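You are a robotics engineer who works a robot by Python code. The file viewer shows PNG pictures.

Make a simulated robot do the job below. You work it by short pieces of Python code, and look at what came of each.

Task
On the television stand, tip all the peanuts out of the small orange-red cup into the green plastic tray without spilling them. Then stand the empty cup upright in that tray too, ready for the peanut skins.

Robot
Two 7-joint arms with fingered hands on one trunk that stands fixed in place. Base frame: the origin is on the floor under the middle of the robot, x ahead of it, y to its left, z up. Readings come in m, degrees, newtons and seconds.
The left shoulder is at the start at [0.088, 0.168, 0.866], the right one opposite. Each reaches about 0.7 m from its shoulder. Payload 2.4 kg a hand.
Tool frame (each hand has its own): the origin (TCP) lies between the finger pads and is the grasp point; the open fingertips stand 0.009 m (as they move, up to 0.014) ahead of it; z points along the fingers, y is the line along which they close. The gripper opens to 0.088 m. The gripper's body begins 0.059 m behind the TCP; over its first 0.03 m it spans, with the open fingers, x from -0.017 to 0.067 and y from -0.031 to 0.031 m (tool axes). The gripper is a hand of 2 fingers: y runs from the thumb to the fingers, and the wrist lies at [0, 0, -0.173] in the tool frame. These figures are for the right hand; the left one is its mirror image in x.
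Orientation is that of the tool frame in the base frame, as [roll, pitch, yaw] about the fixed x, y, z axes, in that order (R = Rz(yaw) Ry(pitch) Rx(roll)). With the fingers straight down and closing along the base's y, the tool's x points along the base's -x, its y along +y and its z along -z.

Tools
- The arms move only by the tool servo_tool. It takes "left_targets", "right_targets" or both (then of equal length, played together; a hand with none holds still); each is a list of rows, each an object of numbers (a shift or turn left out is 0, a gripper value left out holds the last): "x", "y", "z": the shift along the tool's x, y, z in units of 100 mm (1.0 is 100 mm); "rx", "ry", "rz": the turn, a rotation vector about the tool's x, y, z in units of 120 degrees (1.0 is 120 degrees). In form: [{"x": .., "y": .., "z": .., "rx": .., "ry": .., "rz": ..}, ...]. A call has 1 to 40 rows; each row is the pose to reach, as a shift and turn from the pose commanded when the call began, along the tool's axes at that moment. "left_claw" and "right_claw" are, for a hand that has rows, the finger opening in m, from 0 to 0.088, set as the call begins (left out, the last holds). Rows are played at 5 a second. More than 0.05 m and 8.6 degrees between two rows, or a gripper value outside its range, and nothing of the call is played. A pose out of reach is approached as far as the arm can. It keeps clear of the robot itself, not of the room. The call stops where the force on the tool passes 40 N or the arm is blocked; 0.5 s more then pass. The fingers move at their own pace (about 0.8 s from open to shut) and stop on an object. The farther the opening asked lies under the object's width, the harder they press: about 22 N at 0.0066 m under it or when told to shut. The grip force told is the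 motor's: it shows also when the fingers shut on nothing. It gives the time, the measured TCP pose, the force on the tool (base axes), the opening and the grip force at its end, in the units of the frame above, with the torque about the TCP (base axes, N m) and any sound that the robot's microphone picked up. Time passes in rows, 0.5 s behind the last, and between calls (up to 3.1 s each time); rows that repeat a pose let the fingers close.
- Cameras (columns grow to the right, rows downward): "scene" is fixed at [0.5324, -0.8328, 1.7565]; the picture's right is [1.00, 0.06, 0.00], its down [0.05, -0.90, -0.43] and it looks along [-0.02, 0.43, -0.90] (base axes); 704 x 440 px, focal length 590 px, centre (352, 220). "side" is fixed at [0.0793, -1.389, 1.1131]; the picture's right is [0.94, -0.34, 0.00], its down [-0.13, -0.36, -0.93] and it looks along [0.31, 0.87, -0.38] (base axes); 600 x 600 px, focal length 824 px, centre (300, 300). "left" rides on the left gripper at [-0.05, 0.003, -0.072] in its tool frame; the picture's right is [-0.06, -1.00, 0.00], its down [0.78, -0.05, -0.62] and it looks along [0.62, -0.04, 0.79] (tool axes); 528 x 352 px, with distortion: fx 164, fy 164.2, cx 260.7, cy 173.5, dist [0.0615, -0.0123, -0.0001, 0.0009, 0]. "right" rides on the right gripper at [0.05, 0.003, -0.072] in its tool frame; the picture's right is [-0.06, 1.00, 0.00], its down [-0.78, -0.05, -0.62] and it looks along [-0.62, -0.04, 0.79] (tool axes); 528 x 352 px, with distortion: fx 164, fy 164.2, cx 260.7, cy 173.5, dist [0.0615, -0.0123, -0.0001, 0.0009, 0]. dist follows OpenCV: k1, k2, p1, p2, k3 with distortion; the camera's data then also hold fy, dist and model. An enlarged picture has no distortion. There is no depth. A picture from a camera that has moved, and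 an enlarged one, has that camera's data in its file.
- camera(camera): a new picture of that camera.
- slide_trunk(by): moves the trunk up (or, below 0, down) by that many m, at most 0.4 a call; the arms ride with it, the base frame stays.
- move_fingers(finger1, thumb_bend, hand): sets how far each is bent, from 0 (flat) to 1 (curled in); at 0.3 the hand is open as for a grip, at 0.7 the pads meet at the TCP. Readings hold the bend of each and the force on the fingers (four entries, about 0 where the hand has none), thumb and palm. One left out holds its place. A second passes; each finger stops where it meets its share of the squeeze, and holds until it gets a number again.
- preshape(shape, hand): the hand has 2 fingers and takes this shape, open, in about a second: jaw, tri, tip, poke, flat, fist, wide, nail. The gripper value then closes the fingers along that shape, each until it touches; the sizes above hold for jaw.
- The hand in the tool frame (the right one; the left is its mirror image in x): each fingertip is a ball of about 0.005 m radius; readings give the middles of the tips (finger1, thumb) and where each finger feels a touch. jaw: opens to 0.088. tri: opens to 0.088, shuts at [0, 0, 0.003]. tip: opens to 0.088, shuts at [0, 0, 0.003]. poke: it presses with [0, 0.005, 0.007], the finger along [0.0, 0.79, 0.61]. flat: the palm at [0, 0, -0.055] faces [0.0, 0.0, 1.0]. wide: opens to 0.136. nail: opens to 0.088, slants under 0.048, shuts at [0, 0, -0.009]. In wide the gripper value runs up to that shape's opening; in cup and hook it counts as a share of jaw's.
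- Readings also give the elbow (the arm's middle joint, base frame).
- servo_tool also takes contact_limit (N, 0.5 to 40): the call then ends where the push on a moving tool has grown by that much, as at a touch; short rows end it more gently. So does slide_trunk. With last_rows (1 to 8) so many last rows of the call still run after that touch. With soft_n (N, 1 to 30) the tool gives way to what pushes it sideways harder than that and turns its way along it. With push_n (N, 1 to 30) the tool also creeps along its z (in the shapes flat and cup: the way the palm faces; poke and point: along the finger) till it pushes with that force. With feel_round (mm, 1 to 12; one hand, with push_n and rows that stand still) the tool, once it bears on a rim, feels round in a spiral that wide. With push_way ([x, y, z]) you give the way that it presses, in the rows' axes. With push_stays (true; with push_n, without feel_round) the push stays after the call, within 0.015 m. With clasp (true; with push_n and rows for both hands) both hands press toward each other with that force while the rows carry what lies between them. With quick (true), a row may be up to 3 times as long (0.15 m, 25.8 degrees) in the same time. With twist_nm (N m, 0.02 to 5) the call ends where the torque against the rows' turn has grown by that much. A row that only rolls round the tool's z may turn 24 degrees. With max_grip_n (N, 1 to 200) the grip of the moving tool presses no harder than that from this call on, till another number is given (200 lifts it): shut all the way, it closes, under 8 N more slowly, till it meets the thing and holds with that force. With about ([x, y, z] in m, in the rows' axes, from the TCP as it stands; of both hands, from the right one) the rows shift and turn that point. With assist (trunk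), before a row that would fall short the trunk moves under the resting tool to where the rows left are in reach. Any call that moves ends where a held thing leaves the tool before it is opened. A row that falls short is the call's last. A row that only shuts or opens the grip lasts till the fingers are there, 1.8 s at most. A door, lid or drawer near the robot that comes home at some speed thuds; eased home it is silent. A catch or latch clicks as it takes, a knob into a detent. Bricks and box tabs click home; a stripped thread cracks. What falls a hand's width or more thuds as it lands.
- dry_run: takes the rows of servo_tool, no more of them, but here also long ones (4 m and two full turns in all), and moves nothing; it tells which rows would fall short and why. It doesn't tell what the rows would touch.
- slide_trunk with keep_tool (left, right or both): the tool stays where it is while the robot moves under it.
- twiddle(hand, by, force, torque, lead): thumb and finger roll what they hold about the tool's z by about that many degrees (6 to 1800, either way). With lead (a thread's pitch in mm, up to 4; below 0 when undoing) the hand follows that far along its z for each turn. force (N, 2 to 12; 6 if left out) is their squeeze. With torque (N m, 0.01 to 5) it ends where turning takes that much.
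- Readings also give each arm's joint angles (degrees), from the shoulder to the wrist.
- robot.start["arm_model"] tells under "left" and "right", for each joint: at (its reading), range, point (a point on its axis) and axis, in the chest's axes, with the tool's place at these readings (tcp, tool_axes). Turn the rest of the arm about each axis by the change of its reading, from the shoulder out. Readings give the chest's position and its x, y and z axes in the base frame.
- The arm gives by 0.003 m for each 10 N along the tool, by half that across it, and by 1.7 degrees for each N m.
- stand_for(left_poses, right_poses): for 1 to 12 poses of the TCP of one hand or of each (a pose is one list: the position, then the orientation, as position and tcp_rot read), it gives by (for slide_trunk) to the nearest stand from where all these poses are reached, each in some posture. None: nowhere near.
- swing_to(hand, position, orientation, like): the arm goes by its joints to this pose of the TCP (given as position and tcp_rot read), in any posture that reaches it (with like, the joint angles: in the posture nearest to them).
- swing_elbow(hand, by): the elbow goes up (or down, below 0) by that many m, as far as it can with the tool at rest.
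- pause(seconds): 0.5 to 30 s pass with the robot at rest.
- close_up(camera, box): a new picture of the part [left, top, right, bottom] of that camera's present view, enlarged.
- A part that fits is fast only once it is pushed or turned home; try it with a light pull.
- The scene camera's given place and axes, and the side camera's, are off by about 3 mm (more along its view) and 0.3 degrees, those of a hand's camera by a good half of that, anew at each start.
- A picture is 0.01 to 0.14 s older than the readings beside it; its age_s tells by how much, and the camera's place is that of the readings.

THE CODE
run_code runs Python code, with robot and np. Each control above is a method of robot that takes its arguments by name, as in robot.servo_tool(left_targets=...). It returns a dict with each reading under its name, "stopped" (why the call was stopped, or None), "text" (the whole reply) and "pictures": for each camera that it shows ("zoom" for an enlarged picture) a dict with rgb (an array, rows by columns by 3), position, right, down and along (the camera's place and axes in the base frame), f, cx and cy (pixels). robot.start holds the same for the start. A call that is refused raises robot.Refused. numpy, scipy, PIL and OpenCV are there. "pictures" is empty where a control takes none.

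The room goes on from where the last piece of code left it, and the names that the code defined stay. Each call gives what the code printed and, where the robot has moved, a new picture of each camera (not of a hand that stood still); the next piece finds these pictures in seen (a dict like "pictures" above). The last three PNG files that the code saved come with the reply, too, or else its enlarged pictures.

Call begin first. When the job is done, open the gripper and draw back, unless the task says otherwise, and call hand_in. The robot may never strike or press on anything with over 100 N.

Request:
begin()

```text
The code runs in /workdir/runs/start0.
time_s: 0.0
left_position: [0.3505, -0.0707, 0.8854]
left_tcp_rot: [179.9, 0.0, 180.0]
left_ft_force: [-0.1, -0.6, -0.5]
left_torque: [0.01, -0.05, -0.01]
left_grip_width: 0.088
left_grip_force: 0.0
left_shape: jaw
left_bend: [0.3, 0.3]
left_finger forces: [0.0, 0.0, 0.0, 0.0, 0.0, 0.0]
left_fingertips: [[0.0004, 0.0482, 0.0033], [0.0, -0.0497, 0.0023]]
left_joint angles: [120.8, 2.8, -64.0, 92.2, -72.7, 115.2, 6.7]
left_elbow: [0.3493, 0.1567, 0.9471]
right_position: [0.2722, -0.2882, 0.8221]
right_tcp_rot: [-180.0, 0.0, -180.0]
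right_ft_force: [0.4, -0.4, -1.2]
right_torque: [-0.02, -0.01, 0.0]
right_grip_width: 0.0881
right_grip_force: 0.1
right_shape: jaw
right_bend: [0.3, 0.3]
right_finger forces: [0.0, 0.0, 0.0, 0.0, 0.0, 0.0]
right_fingertips: [[0.0001, 0.0487, 0.0042], [0.0002, -0.0493, 0.0027]]
right_joint angles: [47.2, 115.9, -9.0, 134.6, 122.6, -90.8, -54.3]
right_elbow: [0.0491, -0.4107, 0.9761]
trunk travel left (down, up): [-0.1, 0.75]
chest position: [0.0722, -0.0012, 0.8728]
chest axes: [[0.9604, 0.0001, -0.2788], [0.0004, 1.0, 0.0016], [0.2788, -0.0017, 0.9604]]
at 0 s; pictures: scene, right, left, side
```

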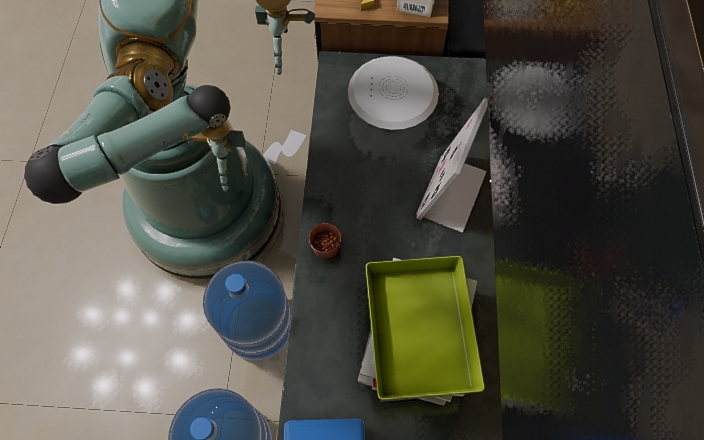

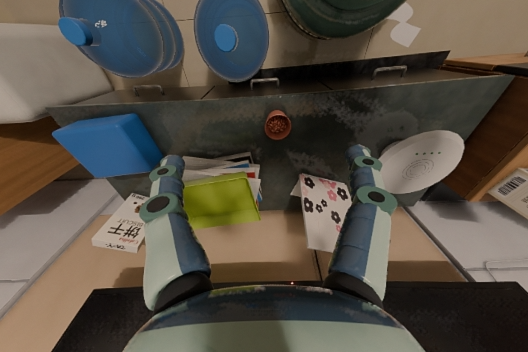

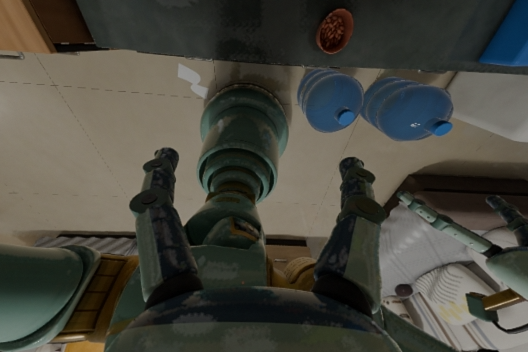

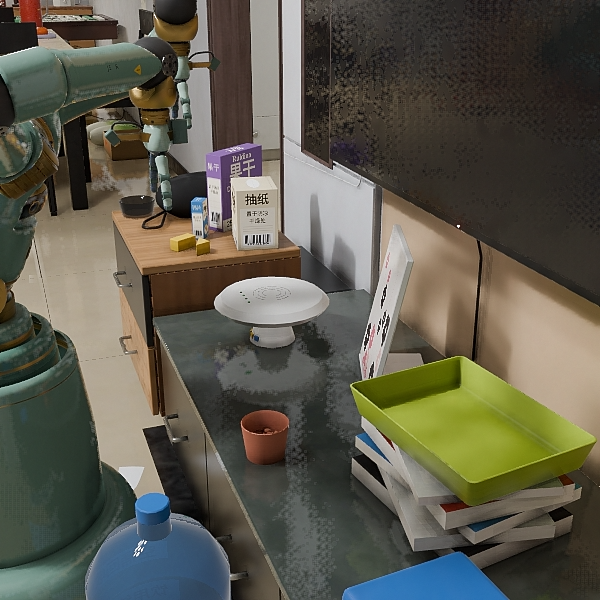

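```python
import numpy as np
from PIL import Image
for k,v in robot.start['pictures'].items():
    print(k,{a:(b if a!='rgb' else b.shape) for a,b in v.items()})
print(robot.start['arm_model'])
z1=robot.close_up(camera='scene',box=[285,205,365,275])['pictures']['zoom']
z2=robot.close_up(camera='side',box=[215,385,315,485])['pictures']['zoom']
z3=robot.close_up(camera='side',box=[330,320,600,590])['pictures']['zoom']
for z in (z1,z2,z3): print({a:(b if a!='rgb' else b.shape) for a,b in z.items()})
```

```text
scene {'position': array([ 0.5324, -0.8328,  1.7565]), 'right': array([0.9984, 0.0561, 0.    ]), 'down': array([ 0.0508, -0.9031, -0.4264]), 'along': array([-0.0239,  0.4257, -0.9045]), 'f': 589.9, 'cx': 352.0, 'cy': 220.0, 'age_s': 0.027, 'rgb': (440, 704, 3)}
right {'position': array([ 0.221 , -0.283 ,  0.8936]), 'right': array([6.120e-02, 9.981e-01, 4.000e-04]), 'down': array([ 0.7853, -0.0484,  0.6172]), 'along': array([ 0.6161, -0.0373, -0.7868]), 'f': 164.0, 'cx': 260.7, 'cy': 173.5, 'fy': 164.2, 'dist': array([ 0.0615, -0.0123, -0.0001,  0.0009,  0.    ]), 'model': 'radial', 'age_s': 0.043, 'rgb': (352, 528, 3)}
left {'position': array([ 0.4011, -0.0662,  0.9584]), 'right': array([ 6.190e-02, -9.981e-01, -2.000e-04]), 'down': array([-0.7844, -0.0487,  0.6183]), 'along': array([-0.6172, -0.0381, -0.7859]), 'f': 164.0, 'cx': 260.7, 'cy': 173.5, 'fy': 164.2, 'dist': array([ 0.0615, -0.0123, -0.0001,  0.0009,  0.    ]), 'model': 'radial', 'age_s': 0.021, 'rgb': (352, 528, 3)}
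side {'position': array([ 0.0793, -1.389 ,  1.1131]), 'right': array([ 0.941 , -0.3384,  0.    ]), 'down': array([-0.1279, -0.3555, -0.9259]), 'along': array([ 0.3133,  0.8713, -0.3778]), 'f': 824.2, 'cx': 300.0, 'cy': 300.0, 'age_s': 0.013, 'rgb': (600, 600, 3)}
{'left': {'at': [120.76, 2.79, -63.98, 92.2, -72.74, 115.16, 6.67], 'range': [[-66.0, 170.0], [-23.0, 147.0], [-147.0, 147.0], [2.0, 144.0], [-164.0, 164.0], [-115.0, 115.0], [-172.0, 172.0]], 'point': [[0.0168, 0.1051, -0.0004], [0.0168, 0.1692, -0.0005], [0.0863, 0.1732, 0.0412], [0.2432, 0.1579, 0.1494], [0.2489, 0.0865, 0.1943], [0.2113, -0.0659, 0.2588], [0.2268, -0.066, 0.2061]], 'axis': [[-0.0005, -1.0, 0.0016], [-0.5145, 0.0016, 0.8575], [-0.8565, -0.0491, -0.5139], [0.4805, -0.4396, -0.7589], [0.2213, 0.8981, -0.3801], [0.953, -0.1164, 0.2798], [-0.2815, 0.0021, 0.9596]], 'slides': [False, False, False, False, False, False, False], 'tcp': [0.26, -0.0663, 0.0927], 'tool_axes': [[-0.9596, 0.0002, -0.2815], [0.0008, 1.0, -0.002], [0.2815, -0.0021, -0.9596]]}, 'right': {'at': [47.15, 115.94, -8.95, 134.64, 122.64, -90.83, -54.35], 'range': [[-66.0, 170.0], [-23.0, 147.0], [-147.0, 147.0], [2.0, 144.0], [-164.0, 164.0], [-115.0, 115.0], [-172.0, 172.0]], 'point': [[0.0167, -0.1023, -0.0001], [0.0167, -0.1664, 0.0], [-0.0095, -0.2393, 0.0242], [-0.0492, -0.4113, 0.0979], [0.0213, -0.3835, 0.1351], [0.153, -0.2845, 0.1759], [0.1684, -0.2846, 0.1232]], 'axis': [[-0.0005, -1.0, 0.0016], [-0.6773, -0.0008, -0.7357], [-0.3222, -0.8986, 0.2977], [-0.5479, 0.4335, 0.7155], [0.7757, 0.5835, 0.2405], [0.5593, -0.8121, 0.1664], [0.2812, -0.003, -0.9597]], 'slides': [False, False, False, False, False, False, False], 'tcp': [0.2016, -0.285, 0.0098], 'tool_axes': [[-0.9597, -0.0008, -0.2812], [0.0001, 1.0, -0.0031], [0.2812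, -0.003, -0.9597]]}}
{'position': array([ 0.5324, -0.8328,  1.7565]), 'right': array([0.9984, 0.0561, 0.    ]), 'down': array([ 0.0508, -0.9031, -0.4264]), 'along': array([-0.0239,  0.4257, -0.9045]), 'f': 3707.9, 'cx': 521.7, 'cy': 94.3, 'age_s': 0.027, 'rgb': (440, 704, 3)}
{'position': array([ 0.0793, -1.389 ,  1.1131]), 'right': array([ 0.941 , -0.3384,  0.    ]), 'down': array([-0.1279, -0.3555, -0.9259]), 'along': array([ 0.3133,  0.8713, -0.3778]), 'f': 4945.5, 'cx': 510.0, 'cy': -510.0, 'age_s': 0.013, 'rgb': (600, 600, 3)}
{'position': array([ 0.0793, -1.389 ,  1.1131]), 'right': array([ 0.941 , -0.3384,  0.    ]), 'down': array([-0.1279, -0.3555, -0.9259]), 'along': array([ 0.3133,  0.8713, -0.3778]), 'f': 1831.7, 'cx': -66.7, 'cy': -44.4, 'age_s': 0.013, 'rgb': (600, 600, 3)}
at 0 s; pictures: 002_zoom.png, 003_zoom.png, 004_zoom.png
```

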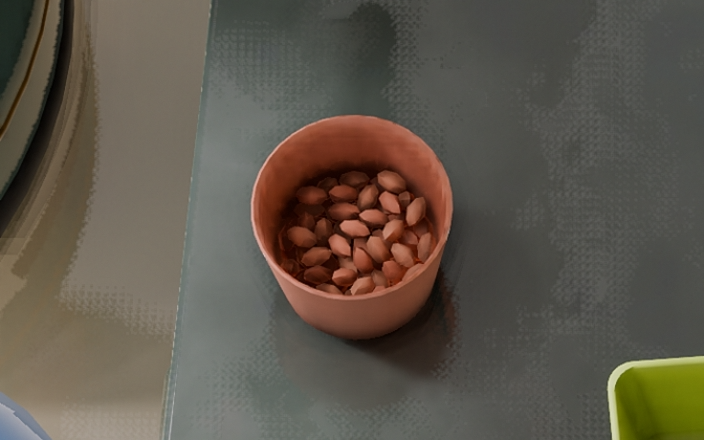

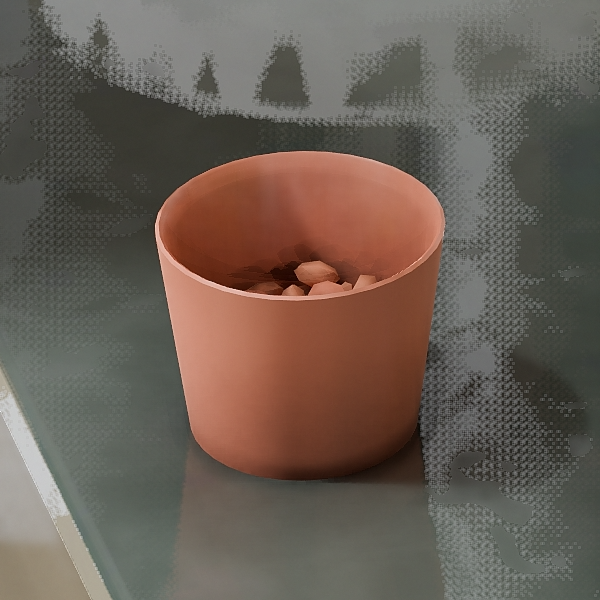

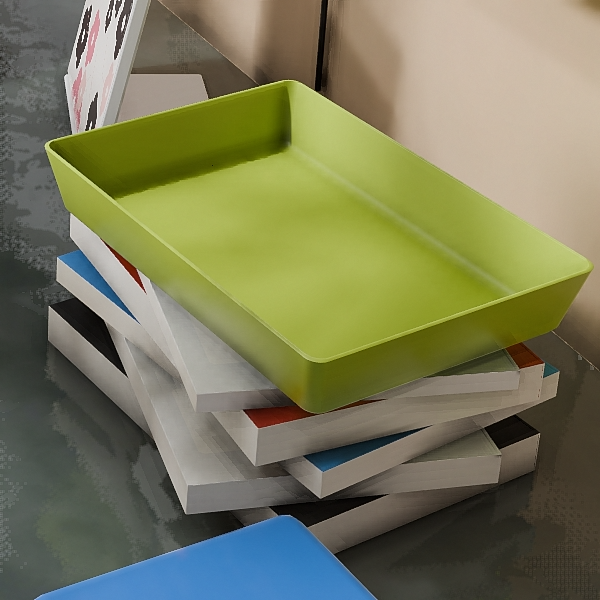

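```python
import cv2
from scipy.spatial.transform import Rotation as Rot
from scipy.optimize import least_squares
np.set_printoptions(precision=4,suppress=True)
def ray(c,u,v):
    if 'dist' in c:
        K=np.array([[c['f'],0,c['cx']],[0,c.get('fy',c['f']),c['cy']],[0,0,1]])
        p=cv2.undistortPoints(np.array([[[u,v]]],float),K,np.array(c['dist']))[0,0]
    else: p=[(u-c['cx'])/c['f'],(v-c['cy'])/c['f']]
    d=p[0]*np.array(c['right'])+p[1]*np.array(c['down'])+np.array(c['along'])
    return np.array(c['position']),d/np.linalg.norm(d)
def tri(*rs):
    A=np.zeros((3,3));b=np.zeros(3)
    for o,d in rs:
        M=np.eye(3)-np.outer(d,d);A+=M;b+=M@o
    p=np.linalg.solve(A,b)
    return p,[round(float(np.linalg.norm(np.cross(p-o,d))),4) for o,d in rs]
def onz(c,u,v,z):
    o,d=ray(c,u,v);return o+d*(z-o[2])/d[2]
def proj(c,P):
    P=np.atleast_2d(P)-np.array(c['position'])
    X=np.stack([P@c['right'],P@c['down'],P@c['along']],1)
    if 'dist' in c:
        K=np.array([[c['f'],0,c['cx']],[0,c.get('fy',c['f']),c['cy']],[0,0,1]])
        return cv2.projectPoints(X,np.zeros(3),np.zeros(3),K,np.array(c['dist']))[0][:,0]
    return X[:,:2]/X[:,2:]*c['f']+[c['cx'],c['cy']]
print('rim centre',tri(ray(z1,352,206),ray(z2,300,224)))
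z4=robot.close_up(camera='scene',box=[310,240,590,415])['pictures']['zoom']
z5=robot.close_up(camera='right',box=[170,85,350,205])['pictures']['zoom']
z6=robot.close_up(camera='left',box=[275,0,395,80])['pictures']['zoom']
```

```text
rim centre (array([ 0.43  , -0.2488,  0.4066]), [0.0025, 0.0025])
at 0 s; pictures: 005_zoom.png, 006_zoom.png, 007_zoom.png
```

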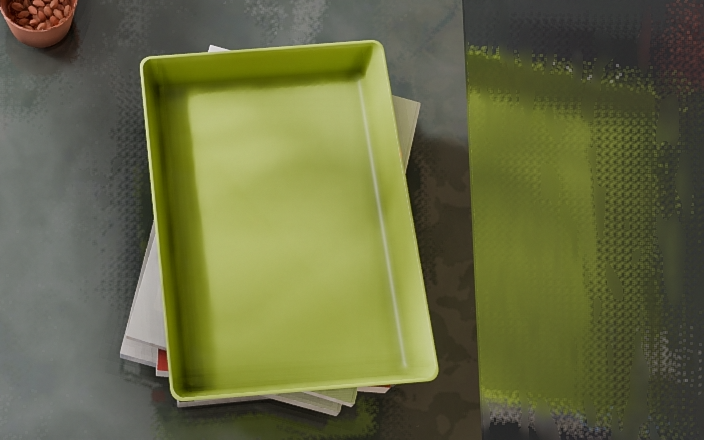

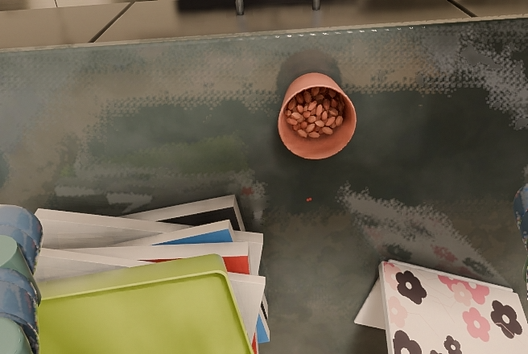

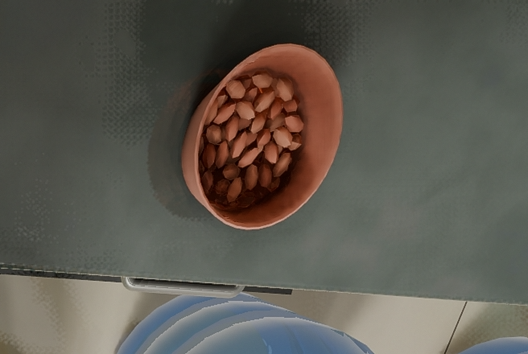

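```python
print('rim centre',tri(ray(z1,352,206),ray(z2,300,224),ray(z5,317,123),ray(z6,270,137)))
# tray rim corners
cs={'far-left(+y,-x)':((141,58),(44,143)),'far-right':((382,40),(290,79)),'near-right':((439,380),(595,266)),'near-left':((171,400),(318,363))}
TC={}
for k,(a,b) in cs.items():
    TC[k]=tri(ray(z4,*a),ray(z3,*b));print(k,TC[k])
print('inner floor far right',tri(ray(z4,361,78),ray(z3,290,147)))
# fit cup
def circ(c,r,n=720):
    t=np.linspace(0,2*np.pi,n);return np.stack([c[0]+r*np.cos(t),c[1]+r*np.sin(t),c[2]+0*t],1)
rim={0:[(251,208),(453,203),(352,115),(352,299),(280,144),(425,143),(280,272),(425,268)],
1:[(155,228),(445,222),(300,151),(300,300),(200,175),(400,172),(200,281),(400,275)],
2:[(279,122),(356,120),(316,87),(316,159)],
3:[(291,44),(342,112),(246,229),(196,172)]}
base={0:[(357,339),(320,330),(395,329)],1:[(305,480),(240,471),(370,468),(200,447)],2:[(311,73)]}
cams=[z1,z2,z5,z6]
def res(p):
    out=[]
    for i,pts in rim.items():
        off=p[6+2*i:8+2*i]
        q=proj(cams[i],circ(p[:3],p[3]))+off*cams[i]['f']*0.005
        out+=[np.min(np.linalg.norm(q-a,axis=1)) for a in pts]
        if i in base:
            q=proj(cams[i],circ([p[0],p[1],p[4]],p[5]))+off*cams[i]['f']*0.005
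            out+=[np.min(np.linalg.norm(q-a,axis=1)) for a in base[i]]
    return np.r_[out,p[6:]*1.0]
s=least_squares(res,np.r_[0.43,-0.249,0.407,0.039,0.335,0.03,np.zeros(8)],diff_step=1e-3,x_scale=np.r_[np.ones(6)*0.003,np.ones(8)])
print(s.x,s.fun)
```

```text
rim centre (array([ 0.428 , -0.2478,  0.4065]), [0.0047, 0.0006, 0.0058, 0.0043])
far-left(+y,-x) (array([ 0.536 , -0.351 ,  0.5102]), [0.0015, 0.0015])
far-right (array([ 0.751 , -0.3198,  0.5094]), [0.0035, 0.0035])
near-right (array([ 0.7905, -0.6177,  0.513 ]), [0.0029, 0.0029])
near-left (array([ 0.5752, -0.6477,  0.5131]), [0.0001, 0.0001])
inner floor far right (array([ 0.74  , -0.3418,  0.4655]), [0.0018, 0.0018])
[ 0.4291 -0.2458  0.402   0.04    0.3398  0.0326  0.3411  0.2807 -0.1009
 -0.4878  1.4328 -0.219   2.3414  3.1017] [ 0.3812  1.0398  0.4825  0.6129  0.3551  0.516   0.2771  0.2706  0.1342
  0.4926  0.8066  0.6714  1.4114  0.7255  0.5598  0.8365  1.4319  0.7028
  1.9388  0.1888  0.0736  1.1093  0.2988  0.111   0.6158  0.9857  0.1548
  0.8261  0.2689  0.6103  0.2631  0.4033  0.3411  0.2807 -0.1009 -0.4878
  1.4328 -0.219   2.3414  3.1017]
at 0 s; pictures: none, as the robot has not moved
```

```python
S=robot.start['pictures']
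print('LED',tri(ray(S['scene'],492,181),ray(S['side'],459,226),ray(S['right'],292,283)))
print('bottle cap',tri(ray(S['scene'],235,283),ray(S['side'],152,502),ray(S['right'],224,38)))
print('calendar top near',tri(ray(S['scene'],418,217),ray(S['side'],361,378)),tri(ray(S['scene'],487,99),ray(S['side'],396,224)))
print('stand edge',onz(S['scene'],318,55,0.338),onz(S['scene'],281,420,0.338))
def Rgrasp(head,alpha):
    h=np.radians(head);a=np.radians(alpha)
    z=np.array([np.cos(h)*np.cos(a),np.sin(h)*np.cos(a),-np.sin(a)])
    x=np.array([np.cos(h)*np.sin(a),np.sin(h)*np.sin(a),np.cos(a)])
    return np.stack([x,np.cross(z,x),z],1)
def rpy(R): return Rot.from_matrix(R).as_euler('xyz',degrees=True)
def Rm(r): return Rot.from_euler('xyz',r,degrees=True).as_matrix()
for P,R in [((0.429,-0.247,0.378),Rgrasp(-15,35)),((0.60,-0.41,0.505),Rgrasp(-28,35)),((0.64,-0.44,0.54),Rgrasp(-28,30)),((0.66,-0.47,0.54),Rgrasp(-28,25))]:
    r=robot.stand_for(right_poses=[list(P)+list(rpy(R))]);print(P,r['text'])
```

```text
LED (array([ 0.7833, -0.228 ,  0.7028]), [0.0048, 0.0026, 0.0026])
bottle cap (array([ 0.2155, -0.37  ,  0.3816]), [0.0041, 0.0018, 0.0036])
calendar top near (array([ 0.6503, -0.1733,  0.4105]), [0.0149, 0.0149]) (array([0.7961, 0.0278, 0.6326]), [0.0041, 0.0041])
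stand edge [0.3596 0.3867 0.338 ] [ 0.3609 -0.6803  0.338 ]
(0.429, -0.247, 0.378) by: -0.1
(0.6, -0.41, 0.505) by: -0.1
(0.64, -0.44, 0.54) by: -0.1
(0.66, -0.47, 0.54) by: -0.1
at 0 s; pictures: scene, side
```

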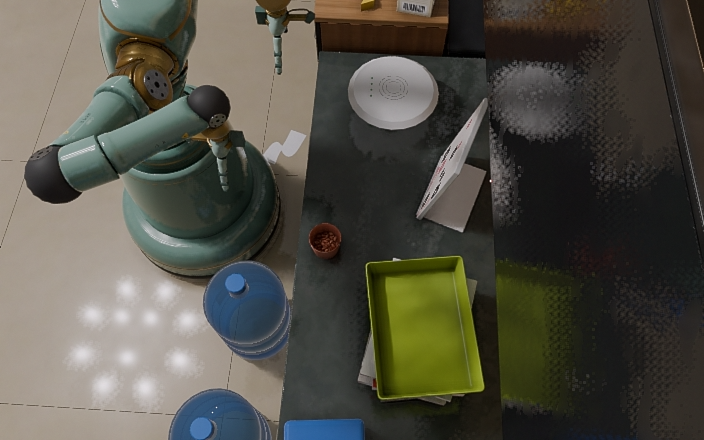

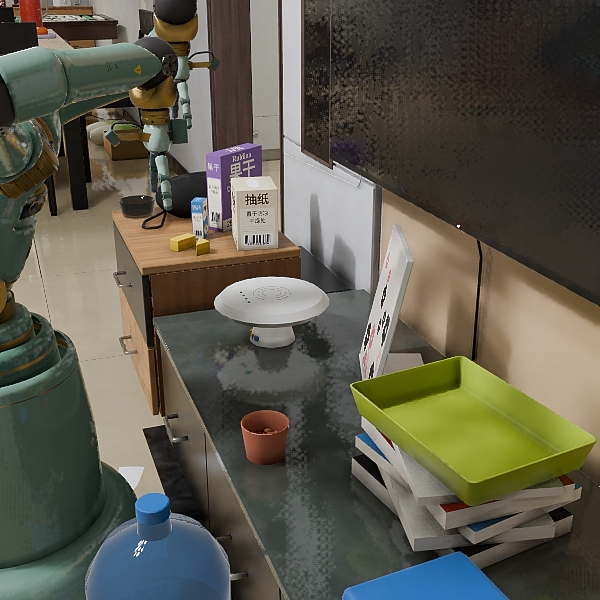

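```python
r=robot.slide_trunk(by=-0.1);print(r['text']);print(r.keys())
```

```text
time_s: 1.8
left_position: [0.3507, -0.0688, 0.7858]
left_tcp_rot: [179.7, -0.1, 179.9]
left_ft_force: [-0.2, 0.8, 0.5]
left_torque: [0.02, 0.02, 0.02]
left_grip_width: 0.088
left_grip_force: 0.0
left_shape: jaw
left_bend: [0.3, 0.3]
left_finger forces: [0.1, 0.0, 0.0, 0.0, 0.0, 0.1]
left_fingertips: [[0.0004, 0.0482, 0.0033], [0.0, -0.0497, 0.0023]]
left_joint angles: [128.2, 2.4, -62.6, 97.2, -69.2, 114.8, 13.1]
left_elbow: [0.3756, 0.1541, 0.8477]
right_position: [0.2715, -0.287, 0.7222]
right_tcp_rot: [-180.0, 0.1, -180.0]
right_ft_force: [-0.2, 0.8, 0.5]
right_torque: [-0.02, 0.06, 0.0]
right_grip_width: 0.0881
right_grip_force: 0.0
right_shape: jaw
right_bend: [0.3, 0.3]
right_finger forces: [0.0, 0.1, 0.1, 0.0, 0.1, 0.0]
right_fingertips: [[0.0001, 0.0487, 0.0042], [-0.0001, -0.0503, 0.0029]]
right_joint angles: [68.8, 114.3, -17.7, 138.9, 124.1, -96.3, -52.5]
right_elbow: [0.0582, -0.4165, 0.8527]
trunk travel left (down, up): [0.0, 0.85]
chest position: [0.0993, -0.0018, 0.7696]
chest axes: [[0.9215, 0.0006, -0.3883], [0.0, 1.0, 0.0016], [0.3883, -0.0015, 0.9215]]
dict_keys(['stopped', 'text', 'time_s', 'left_position', 'left_tcp_rot', 'left_ft_force', 'left_torque', 'left_grip_width', 'left_grip_force', 'left_shape', 'left_bend', 'left_finger forces', 'left_fingertips', 'left_joint angles', 'left_elbow', 'right_position', 'right_tcp_rot', 'right_ft_force', 'right_torque', 'right_grip_width', 'right_grip_force', 'right_shape', 'right_bend', 'right_finger forces', 'right_fingertips', 'right_joint angles', 'right_elbow', 'trunk travel left (down, up)', 'chest position', 'chest axes', 'pictures'])
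at 2 s; pictures: scene, right, left, side
```

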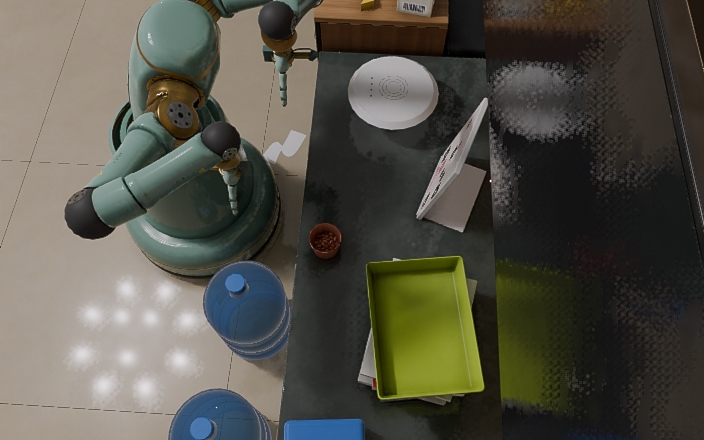

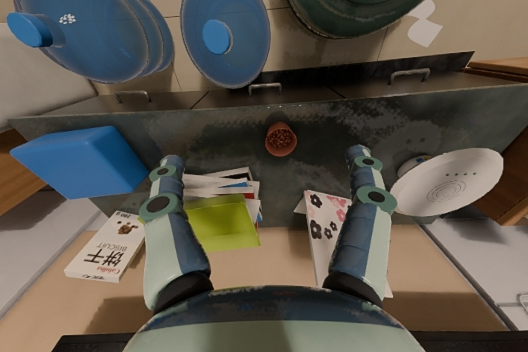

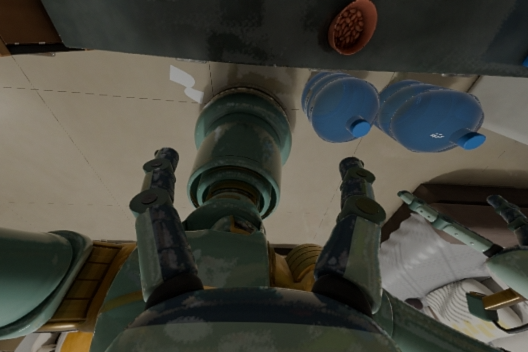

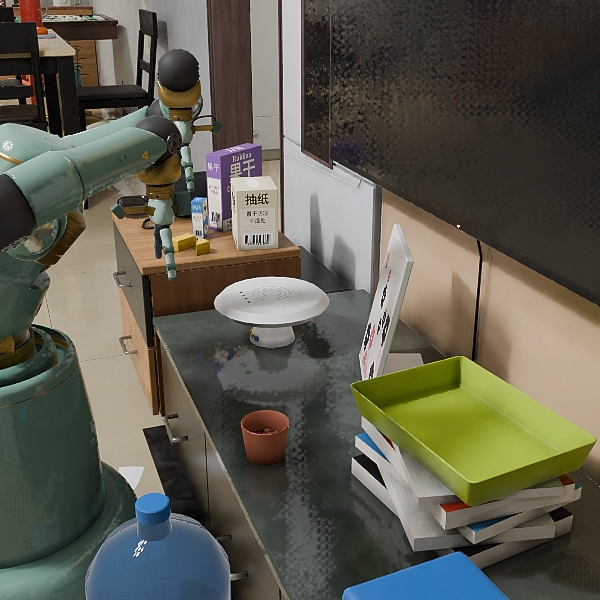

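```python
last=r
AM=robot.start['arm_model']['right']
lo,hi=np.array(AM['range']).T
def fk(q,st=None):
    st=st or last
    C=np.array(st['chest axes']).T;c=np.array(st['chest position'])
    R=np.eye(3);t=np.zeros(3);pts=[]
    for i in range(7):
        p=np.array(AM['point'][i]);a=np.array(AM['axis'][i]);a=a/np.linalg.norm(a)
        pts.append(C@(R@p+t)+c)
        Ri=Rot.from_rotvec(a*np.radians(q[i]-AM['at'][i])).as_matrix()
        t=R@(p-Ri@p)+t;R=R@Ri
    return C@(R@np.array(AM['tcp'])+t)+c, C@R@np.array(AM['tool_axes']).T, np.array(pts)
p,R,pts=fk(last['right_joint angles']);print(p,rpy(R),pts)
def ik(P,R,q0,w=0.0005):
    def f(q):
        p,Rr,_=fk(q)
        return np.r_[(p-P)*100,Rot.from_matrix(Rr@R.T).as_rotvec()*20,(q-q0)*w]
    s=least_squares(f,np.clip(q0,lo+3.1,hi-3.1),bounds=(lo+3,hi-3),max_nfev=60)
    return s.x,np.linalg.norm(s.fun[:6])
rng=np.random.default_rng(0)
P=np.array([0.429,-0.247,0.378]);R=Rgrasp(-25,35)
for i in range(24):
    q,e=ik(P,R,rng.uniform(lo,hi))
    if e<0.05: print(q.round(0),fk(q)[2][3],round(e,3))
```

```text
[ 0.2679 -0.2866  0.7235] [-179.8522    0.19    179.9513] [[ 0.1147 -0.1041  0.7629]
 [ 0.1147 -0.1682  0.7629]
 [ 0.0906 -0.2421  0.786 ]
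 [ 0.0581 -0.4181  0.8536]
 [ 0.1335 -0.3888  0.8778]
 [ 0.2674 -0.2862  0.8966]
 [ 0.2675 -0.2863  0.8417]]
[ 25.  48. -49. 111. 154.  69.   5.] [ 0.1392 -0.3566  0.5684] 0.003
[  3.  10.  -3. 111. -29. -46. 137.] [ 0.0519 -0.2122  0.502 ] 0.0
[  66.   55. -102.  111.  -16.  -79. -148.] [ 0.2309 -0.3745  0.6292] 0.0
[  49.   55.  -81.  111.  -20.  -76. -158.] [ 0.196  -0.3753  0.6066] 0.0
[  5. -11.  13. 111. 161.  37. -75.] [ 0.0592 -0.1217  0.5008] 0.0
[ 11.  36. -29. 111. -29. -61. 169.] [ 0.0947 -0.3181  0.5369] 0.0
[  32.   52.  -59.  111.  -24.  -71. -169.] [ 0.1581 -0.3658  0.5813] 0.0
[ 11.  36. -29. 111. -29. -61. 169.] [ 0.0947 -0.3181  0.5369] 0.0
[ 10.  34. -25. 111. 150.  60. -14.] [ 0.0877 -0.3087  0.5317] 0.0
[  4.  -4.   7. 111. 157.  40. -63.] [ 0.0529 -0.151   0.4986] 0.0
at 2 s; pictures: none, as the robot has not moved
```

```python
h1=robot.close_up(camera='side',box=[80,110,260,290])['pictures']['zoom']
h2=robot.close_up(camera='scene',box=[150,115,310,225])['pictures']['zoom']
p0=np.array(last['right_position'])
for dz in (0,0.059,0.09,0.12,0.173):
    print(dz,proj(h1,p0+[0,0,dz]),proj(h1,p0+[0.04,0,dz]))
```

```text
0 [[281.5504 505.3207]] [[373.9416 494.7732]]
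0.059 [[272.762  371.8367]] [[367.0262 362.5304]]
0.09 [[268.0059 299.5982]] [[363.2849 290.9864]]
0.12 [[263.3088 228.255 ]] [[359.5909 220.3448]]
0.173 [[254.7745  98.6312]] [[352.8812  92.0356]]
at 2 s; pictures: 015_zoom.png, 016_zoom.png
```

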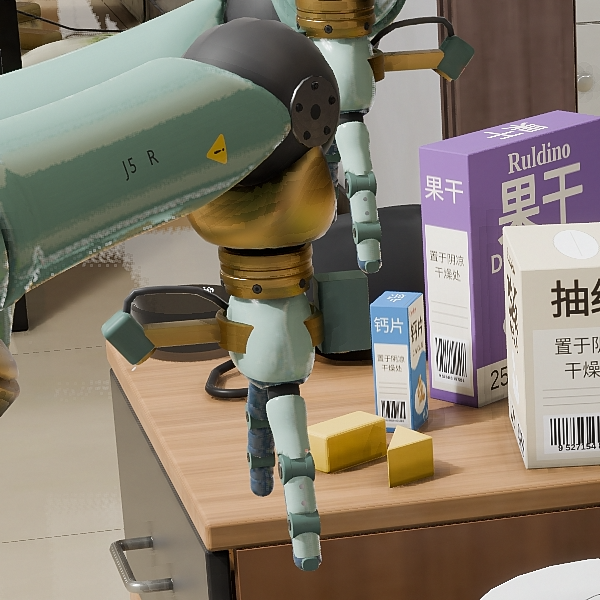

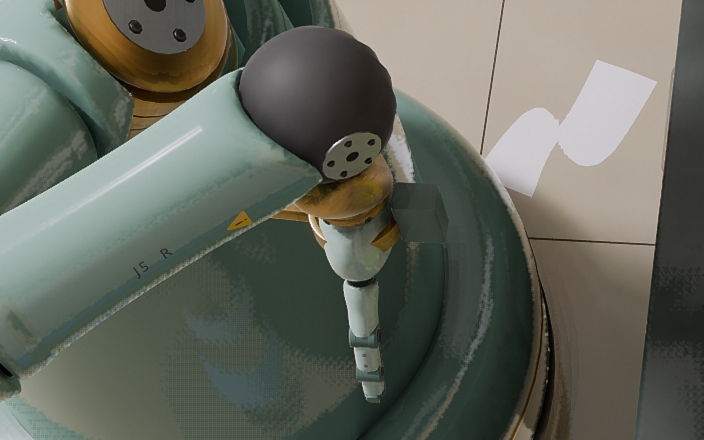

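```python
h1=robot.close_up(camera='side',box=[130,160,230,260])['pictures']['zoom']
h2=robot.close_up(camera='scene',box=[190,135,302,205])['pictures']['zoom']
from PIL import ImageDraw
R0=Rm(last['right_tcp_rot'])
def boxpts(a,b): return np.array([[x,y,z] for x in (a[0],b[0]) for y in (a[1],b[1]) for z in (a[2],b[2])])
def drawbox(im,c,pts,col):
    d=ImageDraw.Draw(im);q=proj(c,pts)
    for i in range(8):
        for j in range(i):
            if bin(i^j).count('1')==1: d.line([tuple(q[i]),tuple(q[j])],fill=col)
for n,c in (('a',h1),('b',h2)):
    im=Image.fromarray(np.clip(c['rgb']*1.4,0,255).astype(np.uint8))
    drawbox(im,c,boxpts((-0.041,-0.014,-0.098),(-0.02,0.014,-0.07))@R0.T+p0,(255,0,0))
    drawbox(im,c,boxpts((-0.017,-0.031,-0.089),(0.067,0.031,-0.059))@R0.T+p0,(255,255,0))
    im.save(n+'.png')
```

```text
at 2 s; pictures: a.png, b.png
```

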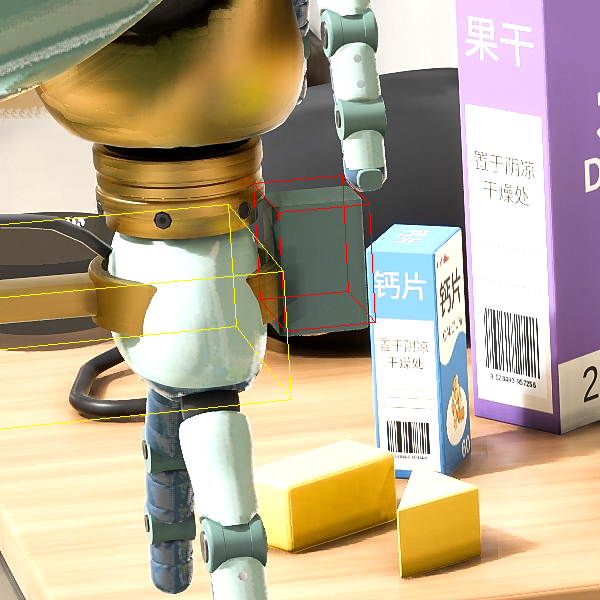

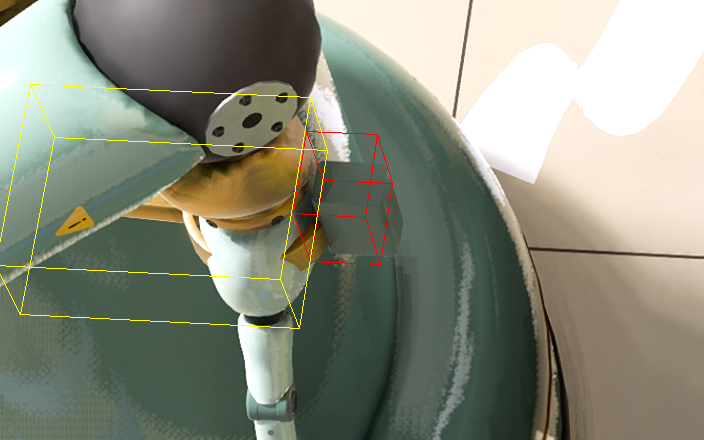

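```python
TCEN=np.array([0.663,-0.484,0.4655]);TY=np.radians(7.6)
RT=Rot.from_euler('z',TY).as_matrix()
def t2b(p): return TCEN+RT@np.array(p)
def b2t(P): return (np.atleast_2d(P)-TCEN)@RT
def Rpour(head,beta,phi): return Rgrasp(head,beta)@Rot.from_euler('z',phi,degrees=True).as_matrix()
al=30
ut=np.array([np.cos(np.radians(al)),0,-np.sin(np.radians(al))])
seq=[((0.38,-0.225,0.52),Rgrasp(-25,al)),((0.429,-0.247,0.382),Rgrasp(-25,al)),((0.429,-0.247,0.58),Rgrasp(-25,al)),((0.55,-0.38,0.58),Rgrasp(-28,al)),
(t2b((0,-0.01,0.10)),Rgrasp(-28,al)),(t2b((0,-0.01,0.08)),Rpour(-28,28,50)),(t2b((0,-0.02,0.07)),Rpour(-28,25,100)),(t2b((0,-0.025,0.075)),Rpour(-28,18,135)),(t2b((0,-0.025,0.09)),Rpour(-28,12,155)),
(t2b((0,-0.0,0.1)),Rpour(-28,25,70)),(t2b((0.03,0.08,0.1)),Rgrasp(-22,al)),(t2b((0.03,0.08,0.043)),Rgrasp(-22,al))]
for q0 in ([25,48,-49,111,154,69,5],[60,55,-95,111,-18,-78,-150],[10,34,-25,111,150,60,-14]):
    q=np.array(q0,float);print()
    for P,R in seq:
        q,e=ik(np.array(P),R,q);u=R@ut
        print(np.array(P).round(3),q.round(0),round(e,2),fk(q)[2][3].round(2),'tilt',np.degrees(np.arccos(np.clip(u[2],-1,1))).round(),'dir',np.degrees(np.arctan2(u[1],u[0])).round())
```

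```text
[ 0.38  -0.225  0.52 ] [ 63.  62. -92. 141. 161. 103.  17.] 2.1 [ 0.21 -0.39  0.65] tilt 0.0 dir 10.0
[ 0.429 -0.247  0.382] [ 58.  54. -95. 110. 157.  81.  31.] 0.0 [ 0.22 -0.37  0.62] tilt 0.0 dir 10.0
[ 0.429 -0.247  0.58 ] [ 19.  12.  -2. 141. 161.  85. -62.] 2.19 [ 0.13 -0.22  0.5 ] tilt 0.0 dir 10.0
[ 0.55 -0.38  0.58] [  68.  -20.   56.  108.  161.   65. -128.] 1.14 [ 0.31 -0.1   0.59] tilt 0.0 dir 7.0
[ 0.664 -0.494  0.566] [  87.   12.   64.   45.  161.   38. -127.] 0.0 [ 0.35 -0.25  0.66] tilt 0.0 dir 7.0
[ 0.664 -0.494  0.546] [ 92.  10.  84.  42. 158.  30. -95.] 0.0 [ 0.36 -0.24  0.67] tilt 43.0 dir -133.0
[ 0.666 -0.504  0.536] [ 97.  14. 104.  35. 159.  23. -68.] 0.0 [ 0.36 -0.26  0.69] tilt 86.0 dir -149.0
[ 0.666 -0.509  0.54 ] [104.  24. 144.  28. 161.  19. -77.] 0.97 [ 0.35 -0.29  0.7 ] tilt 115.0 dir -165.0
[ 0.666 -0.509  0.556] [ 93.  31. 144.   5. 161.  11. -51.] 1.94 [ 0.32 -0.32  0.67] tilt 132.0 dir -179.0
[ 0.663 -0.484  0.566] [ 97.  27. 101.   5. 110.  13. -45.] 2.95 [ 0.33 -0.32  0.7 ] tilt 61.0 dir -140.0
[ 0.682 -0.401  0.566] [ 99.  20.  80.   5. 113.  23. -98.] 4.38 [ 0.35 -0.28  0.71] tilt 0.0 dir 138.0
[ 0.682 -0.401  0.509] [  91.   19.   77.    5.  123.   13. -102.] 2.87 [ 0.35 -0.28  0.68] tilt 0.0 dir 138.0

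[ 0.38  -0.225  0.52 ] [  78.   61. -108.  141.  -15. -106. -155.] 2.11 [ 0.24 -0.39  0.67] tilt 0.0 dir 10.0
[ 0.429 -0.247  0.382] [  70.   53. -111.  110.  -19.  -84. -142.] 0.0 [ 0.24 -0.37  0.63] tilt 0.0 dir 10.0
[ 0.429 -0.247  0.58 ] [ 103.   67. -110.  141.    7.  -95. -161.] 2.19 [ 0.24 -0.41  0.73] tilt 0.0 dir 10.0
[ 0.55 -0.38  0.58] [ 127.   72. -128.  109.   17.  -56. -169.] 0.0 [ 0.22 -0.42  0.77] tilt 0.0 dir 7.0
[ 0.664 -0.494  0.566] [ 118.   46. -144.   47.   38.  -13. -169.] 0.39 [ 0.32 -0.35  0.76] tilt 0.0 dir 7.0
[ 0.664 -0.494  0.546] [ 105.   49. -119.   42.   36.  -16. -134.] 0.0 [ 0.31 -0.36  0.73] tilt 43.0 dir -133.0
[ 0.666 -0.504  0.536] [ 92.  48. -90.  35.  28. -14. -97.] 0.0 [ 0.3  -0.35  0.69] tilt 86.0 dir -149.0
[ 0.666 -0.509  0.54 ] [ 78.  45. -52.  35.   2. -13. -67.] 0.0 [ 0.3  -0.34  0.66] tilt 115.0 dir -165.0
[ 0.666 -0.509  0.556] [ 70.  41. -25.  38. -13. -12. -55.] 0.0 [ 0.29 -0.33  0.64] tilt 132.0 dir -179.0
[ 0.663 -0.484  0.566] [  86.   53.  -69.   52.   23.  -28. -138.] 0.0 [ 0.28 -0.37  0.69] tilt 61.0 dir -140.0
[ 0.682 -0.401  0.566] [ 121.   44. -137.   61.   32.  -24. -169.] 0.0 [ 0.32 -0.34  0.77] tilt 0.0 dir 138.0
[ 0.682 -0.401  0.509] [ 108.   41. -130.   51.   21.  -21. -160.] 0.0 [ 0.33 -0.33  0.73] tilt 0.0 dir 138.0

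[ 0.38  -0.225  0.52 ] [ 45.  61. -72. 141. 157. 100.   9.] 2.1 [ 0.18 -0.39  0.62] tilt 0.0 dir 10.0
[ 0.429 -0.247  0.382] [ 42.  54. -75. 110. 152.  77.  21.] 0.0 [ 0.18 -0.37  0.59] tilt 0.0 dir 10.0
[ 0.429 -0.247  0.58 ] [ 19.  12.  -2. 141. 161.  85. -62.] 2.19 [ 0.13 -0.22  0.5 ] tilt 0.0 dir 10.0
[ 0.55 -0.38  0.58] [  68.  -20.   56.  108.  161.   65. -128.] 1.14 [ 0.31 -0.1   0.59] tilt 0.0 dir 7.0
[ 0.664 -0.494  0.566] [  87.   12.   64.   45.  161.   38. -127.] 0.0 [ 0.35 -0.25  0.66] tilt 0.0 dir 7.0
[ 0.664 -0.494  0.546] [ 92.  10.  84.  42. 158.  30. -95.] 0.0 [ 0.36 -0.24  0.67] tilt 43.0 dir -133.0
[ 0.666 -0.504  0.536] [ 97.  14. 104.  35. 159.  23. -68.] 0.0 [ 0.36 -0.26  0.69] tilt 86.0 dir -149.0
[ 0.666 -0.509  0.54 ] [104.  24. 144.  28. 161.  19. -77.] 0.97 [ 0.35 -0.29  0.7 ] tilt 115.0 dir -165.0
[ 0.666 -0.509  0.556] [ 93.  31. 144.   5. 161.  11. -51.] 1.94 [ 0.32 -0.32  0.67] tilt 132.0 dir -179.0
[ 0.663 -0.484  0.566] [ 97.  27. 102.   5. 110.  13. -45.] 2.95 [ 0.33 -0.32  0.7 ] tilt 61.0 dir -140.0
[ 0.682 -0.401  0.566] [ 99.  19.  80.   5. 112.  23. -98.] 4.38 [ 0.35 -0.28  0.71] tilt 0.0 dir 138.0
[ 0.682 -0.401  0.509] [  91.   19.   78.    5.  122.   13. -103.] 2.87 [ 0.35 -0.28  0.68] tilt 0.0 dir 138.0
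at 2 s; pictures: none, as the robot has not moved
```

```python
Pst=np.array([0.48,-0.35,0.62]);Rst=Rgrasp(-20,35)
qs,e=ik(Pst,Rst,np.array([110,70,-120,120,5,-75,-155.]));print(qs,e)
qc=np.array(last['right_joint angles'])
for t in np.linspace(0,1,9):
    p,R,pts=fk(qc+(qs-qc)*t);print(p,pts[3],pts[5])
```

```text
[ 146.9656   80.232  -144.      130.1827   16.892   -66.6382 -169.    ] 3.4150379851604207
[ 0.2679 -0.2866  0.7235] [ 0.0581 -0.4181  0.8536] [ 0.2674 -0.2862  0.8966]
[ 0.298  -0.3101  0.6972] [ 0.0626 -0.4275  0.8258] [ 0.2784 -0.3065  0.8691]
[ 0.3282 -0.3275  0.6704] [ 0.0733 -0.4341  0.8012] [ 0.292  -0.3167  0.8393]
[ 0.3588 -0.3383  0.6456] [ 0.089  -0.4382  0.7815] [ 0.3072 -0.3173  0.8095]
[ 0.3894 -0.3433  0.6253] [ 0.1078 -0.4399  0.7678] [ 0.3224 -0.3102  0.7814]
[ 0.4191 -0.3438  0.6112] [ 0.128  -0.4397  0.7608] [ 0.3356 -0.2986  0.7558]
[ 0.4467 -0.3414  0.6038] [ 0.1476 -0.438   0.7607] [ 0.3456 -0.286   0.7329]
[ 0.4705 -0.338   0.6029] [ 0.1649 -0.4353  0.7671] [ 0.3515 -0.2764  0.7125]
[ 0.489  -0.3352  0.6071] [ 0.1783 -0.432   0.7793] [ 0.3534 -0.2731  0.6948]
at 2 s; pictures: none, as the robot has not moved
```

```python
def best(P,R,q0,n=6):
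    out=[]
    for i in range(n):
        q,e=ik(np.array(P),R,np.array(q0,float)+(rng.normal(size=7)*15 if i else 0))
        out.append((round(e,2),-min((q-lo).min(),(hi-q).min()),q))
    out.sort(key=lambda a:a[:2]);return out[0]
qB=[95,60,-115,110,0,-70,-155]
for P,h,a in [((0.47,-0.35,0.60),-25,20),((0.47,-0.35,0.60),-35,20),((0.47,-0.35,0.60),-10,20),((0.45,-0.30,0.50),-25,30),((0.46,-0.30,0.575),-25,30),((0.46,-0.30,0.575),-10,30),((0.46,-0.30,0.575),-40,30),((0.43,-0.40,0.575),-35,30),((0.50,-0.35,0.575),-25,30),((0.55,-0.38,0.575),-25,30),((0.36,-0.215,0.43),-25,30),((0.38,-0.224,0.47),-25,30)]:
    e,m,q=best(P,Rgrasp(h,a),qB);print(P,h,a,e,round(-m),q.round())
```

```text
(0.47, -0.35, 0.6) -25 20 0.0 6 [ 114.   88. -119.  133.   -5.  -68. -166.]
(0.47, -0.35, 0.6) -35 20 0.0 10 [ 113.   81. -117.  132.    0.  -83. -162.]
(0.47, -0.35, 0.6) -10 20 0.0 4 [  91.   96.  -96.  130.  -10.  -44. -168.]
(0.45, -0.3, 0.5) -25 30 0.0 15 [  95.   73. -117.  129.   -8.  -77. -154.]
(0.46, -0.3, 0.575) -25 30 0.0 7 [ 114.   79. -119.  137.    7.  -78. -165.]
(0.46, -0.3, 0.575) -10 30 0.98 3 [ 136.   85. -144.  136.   -1.  -58. -169.]
(0.46, -0.3, 0.575) -40 30 0.0 10 [ 115.   68. -119.  134.   16.  -95. -153.]
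(0.43, -0.4, 0.575) -35 30 0.0 4 [  90.   96.  -94.  132.    7.  -67. -168.]
(0.5, -0.35, 0.575) -25 30 0.0 5 [ 131.   79. -134.  124.   10.  -63. -167.]
(0.55, -0.38, 0.575) -25 30 0.0 3 [ 129.   73. -132.  108.   15.  -52. -169.]
(0.36, -0.215, 0.43) -25 30 0.0 14 [  55.   57.  -99.  130.  -29.  -99. -153.]
(0.38, -0.224, 0.47) -25 30 0.0 7 [  74.   60. -112.  137.  -19. -101. -151.]
at 2 s; pictures: none, as the robot has not moved
```

```python
def show(r):
    global last
    if 'right_position' in r: last=r
    print('stop',r.get('stopped'),'| p',r['right_position'],'rot',r['right_tcp_rot'],'F',r['right_ft_force'],'T',r['right_torque'],'w',r['right_grip_width'],'gf',r['right_grip_force'],'q',r['right_joint angles'])
    for l in r['text'].split('\n'):
        if not l.startswith(('left_','right_','time_s','chest','trunk')): print('   ',l)
r=robot.swing_to(hand='right',position=[0.47,-0.35,0.60],orientation=list(rpy(Rgrasp(-35,20))),like=[113,81,-117,132,0,-83,-162]);show(r);print(r['text'])
```

```text
stop None | p [0.4699, -0.3492, 0.6001] rot [-179.5, -69.9, -35.3] F [0.7, -0.7, 0.4] T [0.01, 0.03, 0.02] w 0.0881 gf 0.0 q [104.4, 81.9, -108.7, 133.0, -1.0, -83.2, -162.7]
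time_s: 5.2
left_position: [0.3503, -0.0698, 0.7847]
left_tcp_rot: [179.7, -0.2, 179.9]
left_ft_force: [-0.5, -0.6, -0.6]
left_torque: [0.05, 0.01, 0.02]
left_grip_width: 0.088
left_grip_force: 0.0
left_shape: jaw
left_bend: [0.3, 0.3]
left_finger forces: [0.0, 0.0, 0.0, 0.0, 0.0, 0.0]
left_fingertips: [[0.0004, 0.0482, 0.0033], [0.0, -0.0497, 0.0023]]
left_joint angles: [127.5, 2.5, -62.9, 97.6, -69.5, 114.5, 13.1]
left_elbow: [0.3756, 0.1541, 0.8477]
right_position: [0.4699, -0.3492, 0.6001]
right_tcp_rot: [-179.5, -69.9, -35.3]
right_ft_force: [0.7, -0.7, 0.4]
right_torque: [0.01, 0.03, 0.02]
right_grip_width: 0.0881
right_grip_force: 0.0
right_shape: jaw
right_bend: [0.3, 0.3]
right_finger forces: [0.1, 0.0, 0.1, 0.1, 0.0, 0.0]
right_fingertips: [[0.0001, 0.0487, 0.0042], [-0.0001, -0.0503, 0.0029]]
right_joint angles: [104.4, 81.9, -108.7, 133.0, -1.0, -83.2, -162.7]
right_elbow: [0.1779, -0.4309, 0.7491]
trunk travel left (down, up): [0.0, 0.85]
chest position: [0.0995, -0.0011, 0.7737]
chest axes: [[0.9227, 0.0006, -0.3855], [0.0, 1.0, 0.0017], [0.3855, -0.0015, 0.9227]]
at 5 s; pictures: scene, right, side
```

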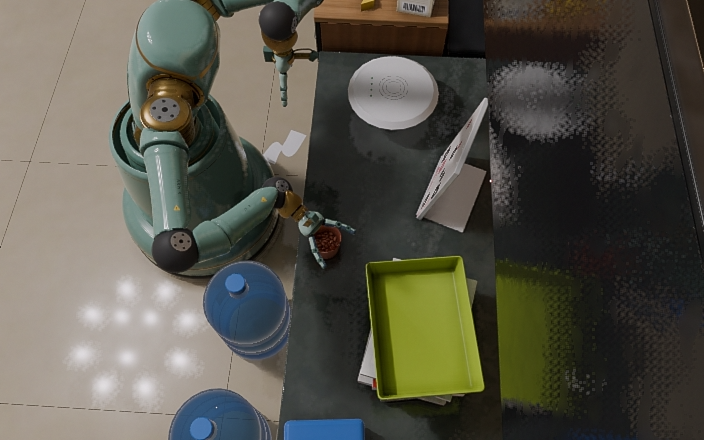

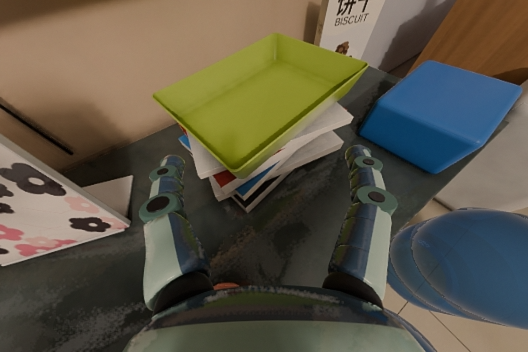

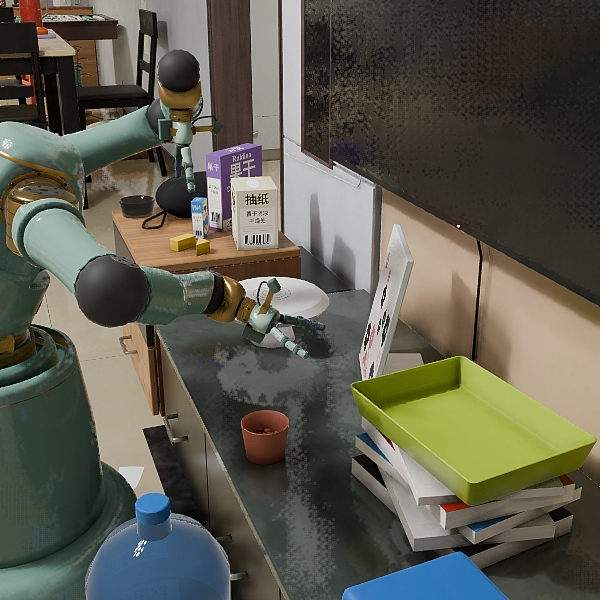

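```python
def pose(): return np.array(last['right_position']),Rm(last['right_tcp_rot'])
def rect(c,O,ex,ey,ext,sc=4000,gain=1.3):
    us=np.arange(ext[0],ext[1],1/sc);vs=np.arange(ext[2],ext[3],1/sc)
    U,V=np.meshgrid(us,vs);P=O+U[...,None]*ex+V[...,None]*ey
    q=proj(c,P.reshape(-1,3)).reshape(U.shape+(2,)).astype(np.float32)
    im=cv2.remap(c['rgb'],q[...,0]-0.5,q[...,1]-0.5,cv2.INTER_LINEAR)
    im=Image.fromarray(np.clip(im*gain,0,255).astype(np.uint8));d=ImageDraw.Draw(im)
    return im,d,(lambda u,v:((u-ext[0])*sc,(v-ext[2])*sc))
def fingerview(name):
    p,R=pose();u,v=proj(S['scene'],p-R[:,2]*0.025)[0]
    c=robot.close_up(camera='scene',box=[int(u-64),int(v-40),int(u+64),int(v+40)])['pictures']['zoom']
    im,d,f=rect(c,p,R[:,1],-R[:,2],(-0.08,0.08,-0.04,0.09))
    for a in np.arange(-0.08,0.09,0.01):
        for b in np.arange(-0.04,0.09,0.01):
            x,y=f(a,b);d.ellipse([x-1,y-1,x+1,y+1],fill=(255,255,0))
    d.ellipse([*f(-0.037,-0.043),*f(0.037,0.043)],outline=(255,0,0))
    for t in last['right_fingertips']: d.ellipse([*f(t[1]-0.005,-t[2]-0.005),*f(t[1]+0.005,-t[2]+0.005)],outline=(0,255,255))
    im.save(name)
fingerview('f88.png')
r=robot.servo_tool(right_targets=[{'x':0}]*3,right_claw=0.074);show(r);print(r['right_fingertips'])
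fingerview('f74.png')
```

```text
stop None | p [0.4699, -0.3492, 0.6001] rot [-179.4, -69.9, -35.3] F [0.0, -0.1, -0.9] T [-0.01, -0.01, -0.01] w 0.0721 gf 0.0 q [104.4, 81.9, -108.7, 133.0, -1.0, -83.2, -162.7]
    right joints allow a turn about the tool's z of: [340.0, -10.0]
[[-0.0003, 0.0419, 0.0022], [0.0004, -0.0431, 0.0022]]
at 6 s; pictures: scene, right, side, f88.png, f74.png
```

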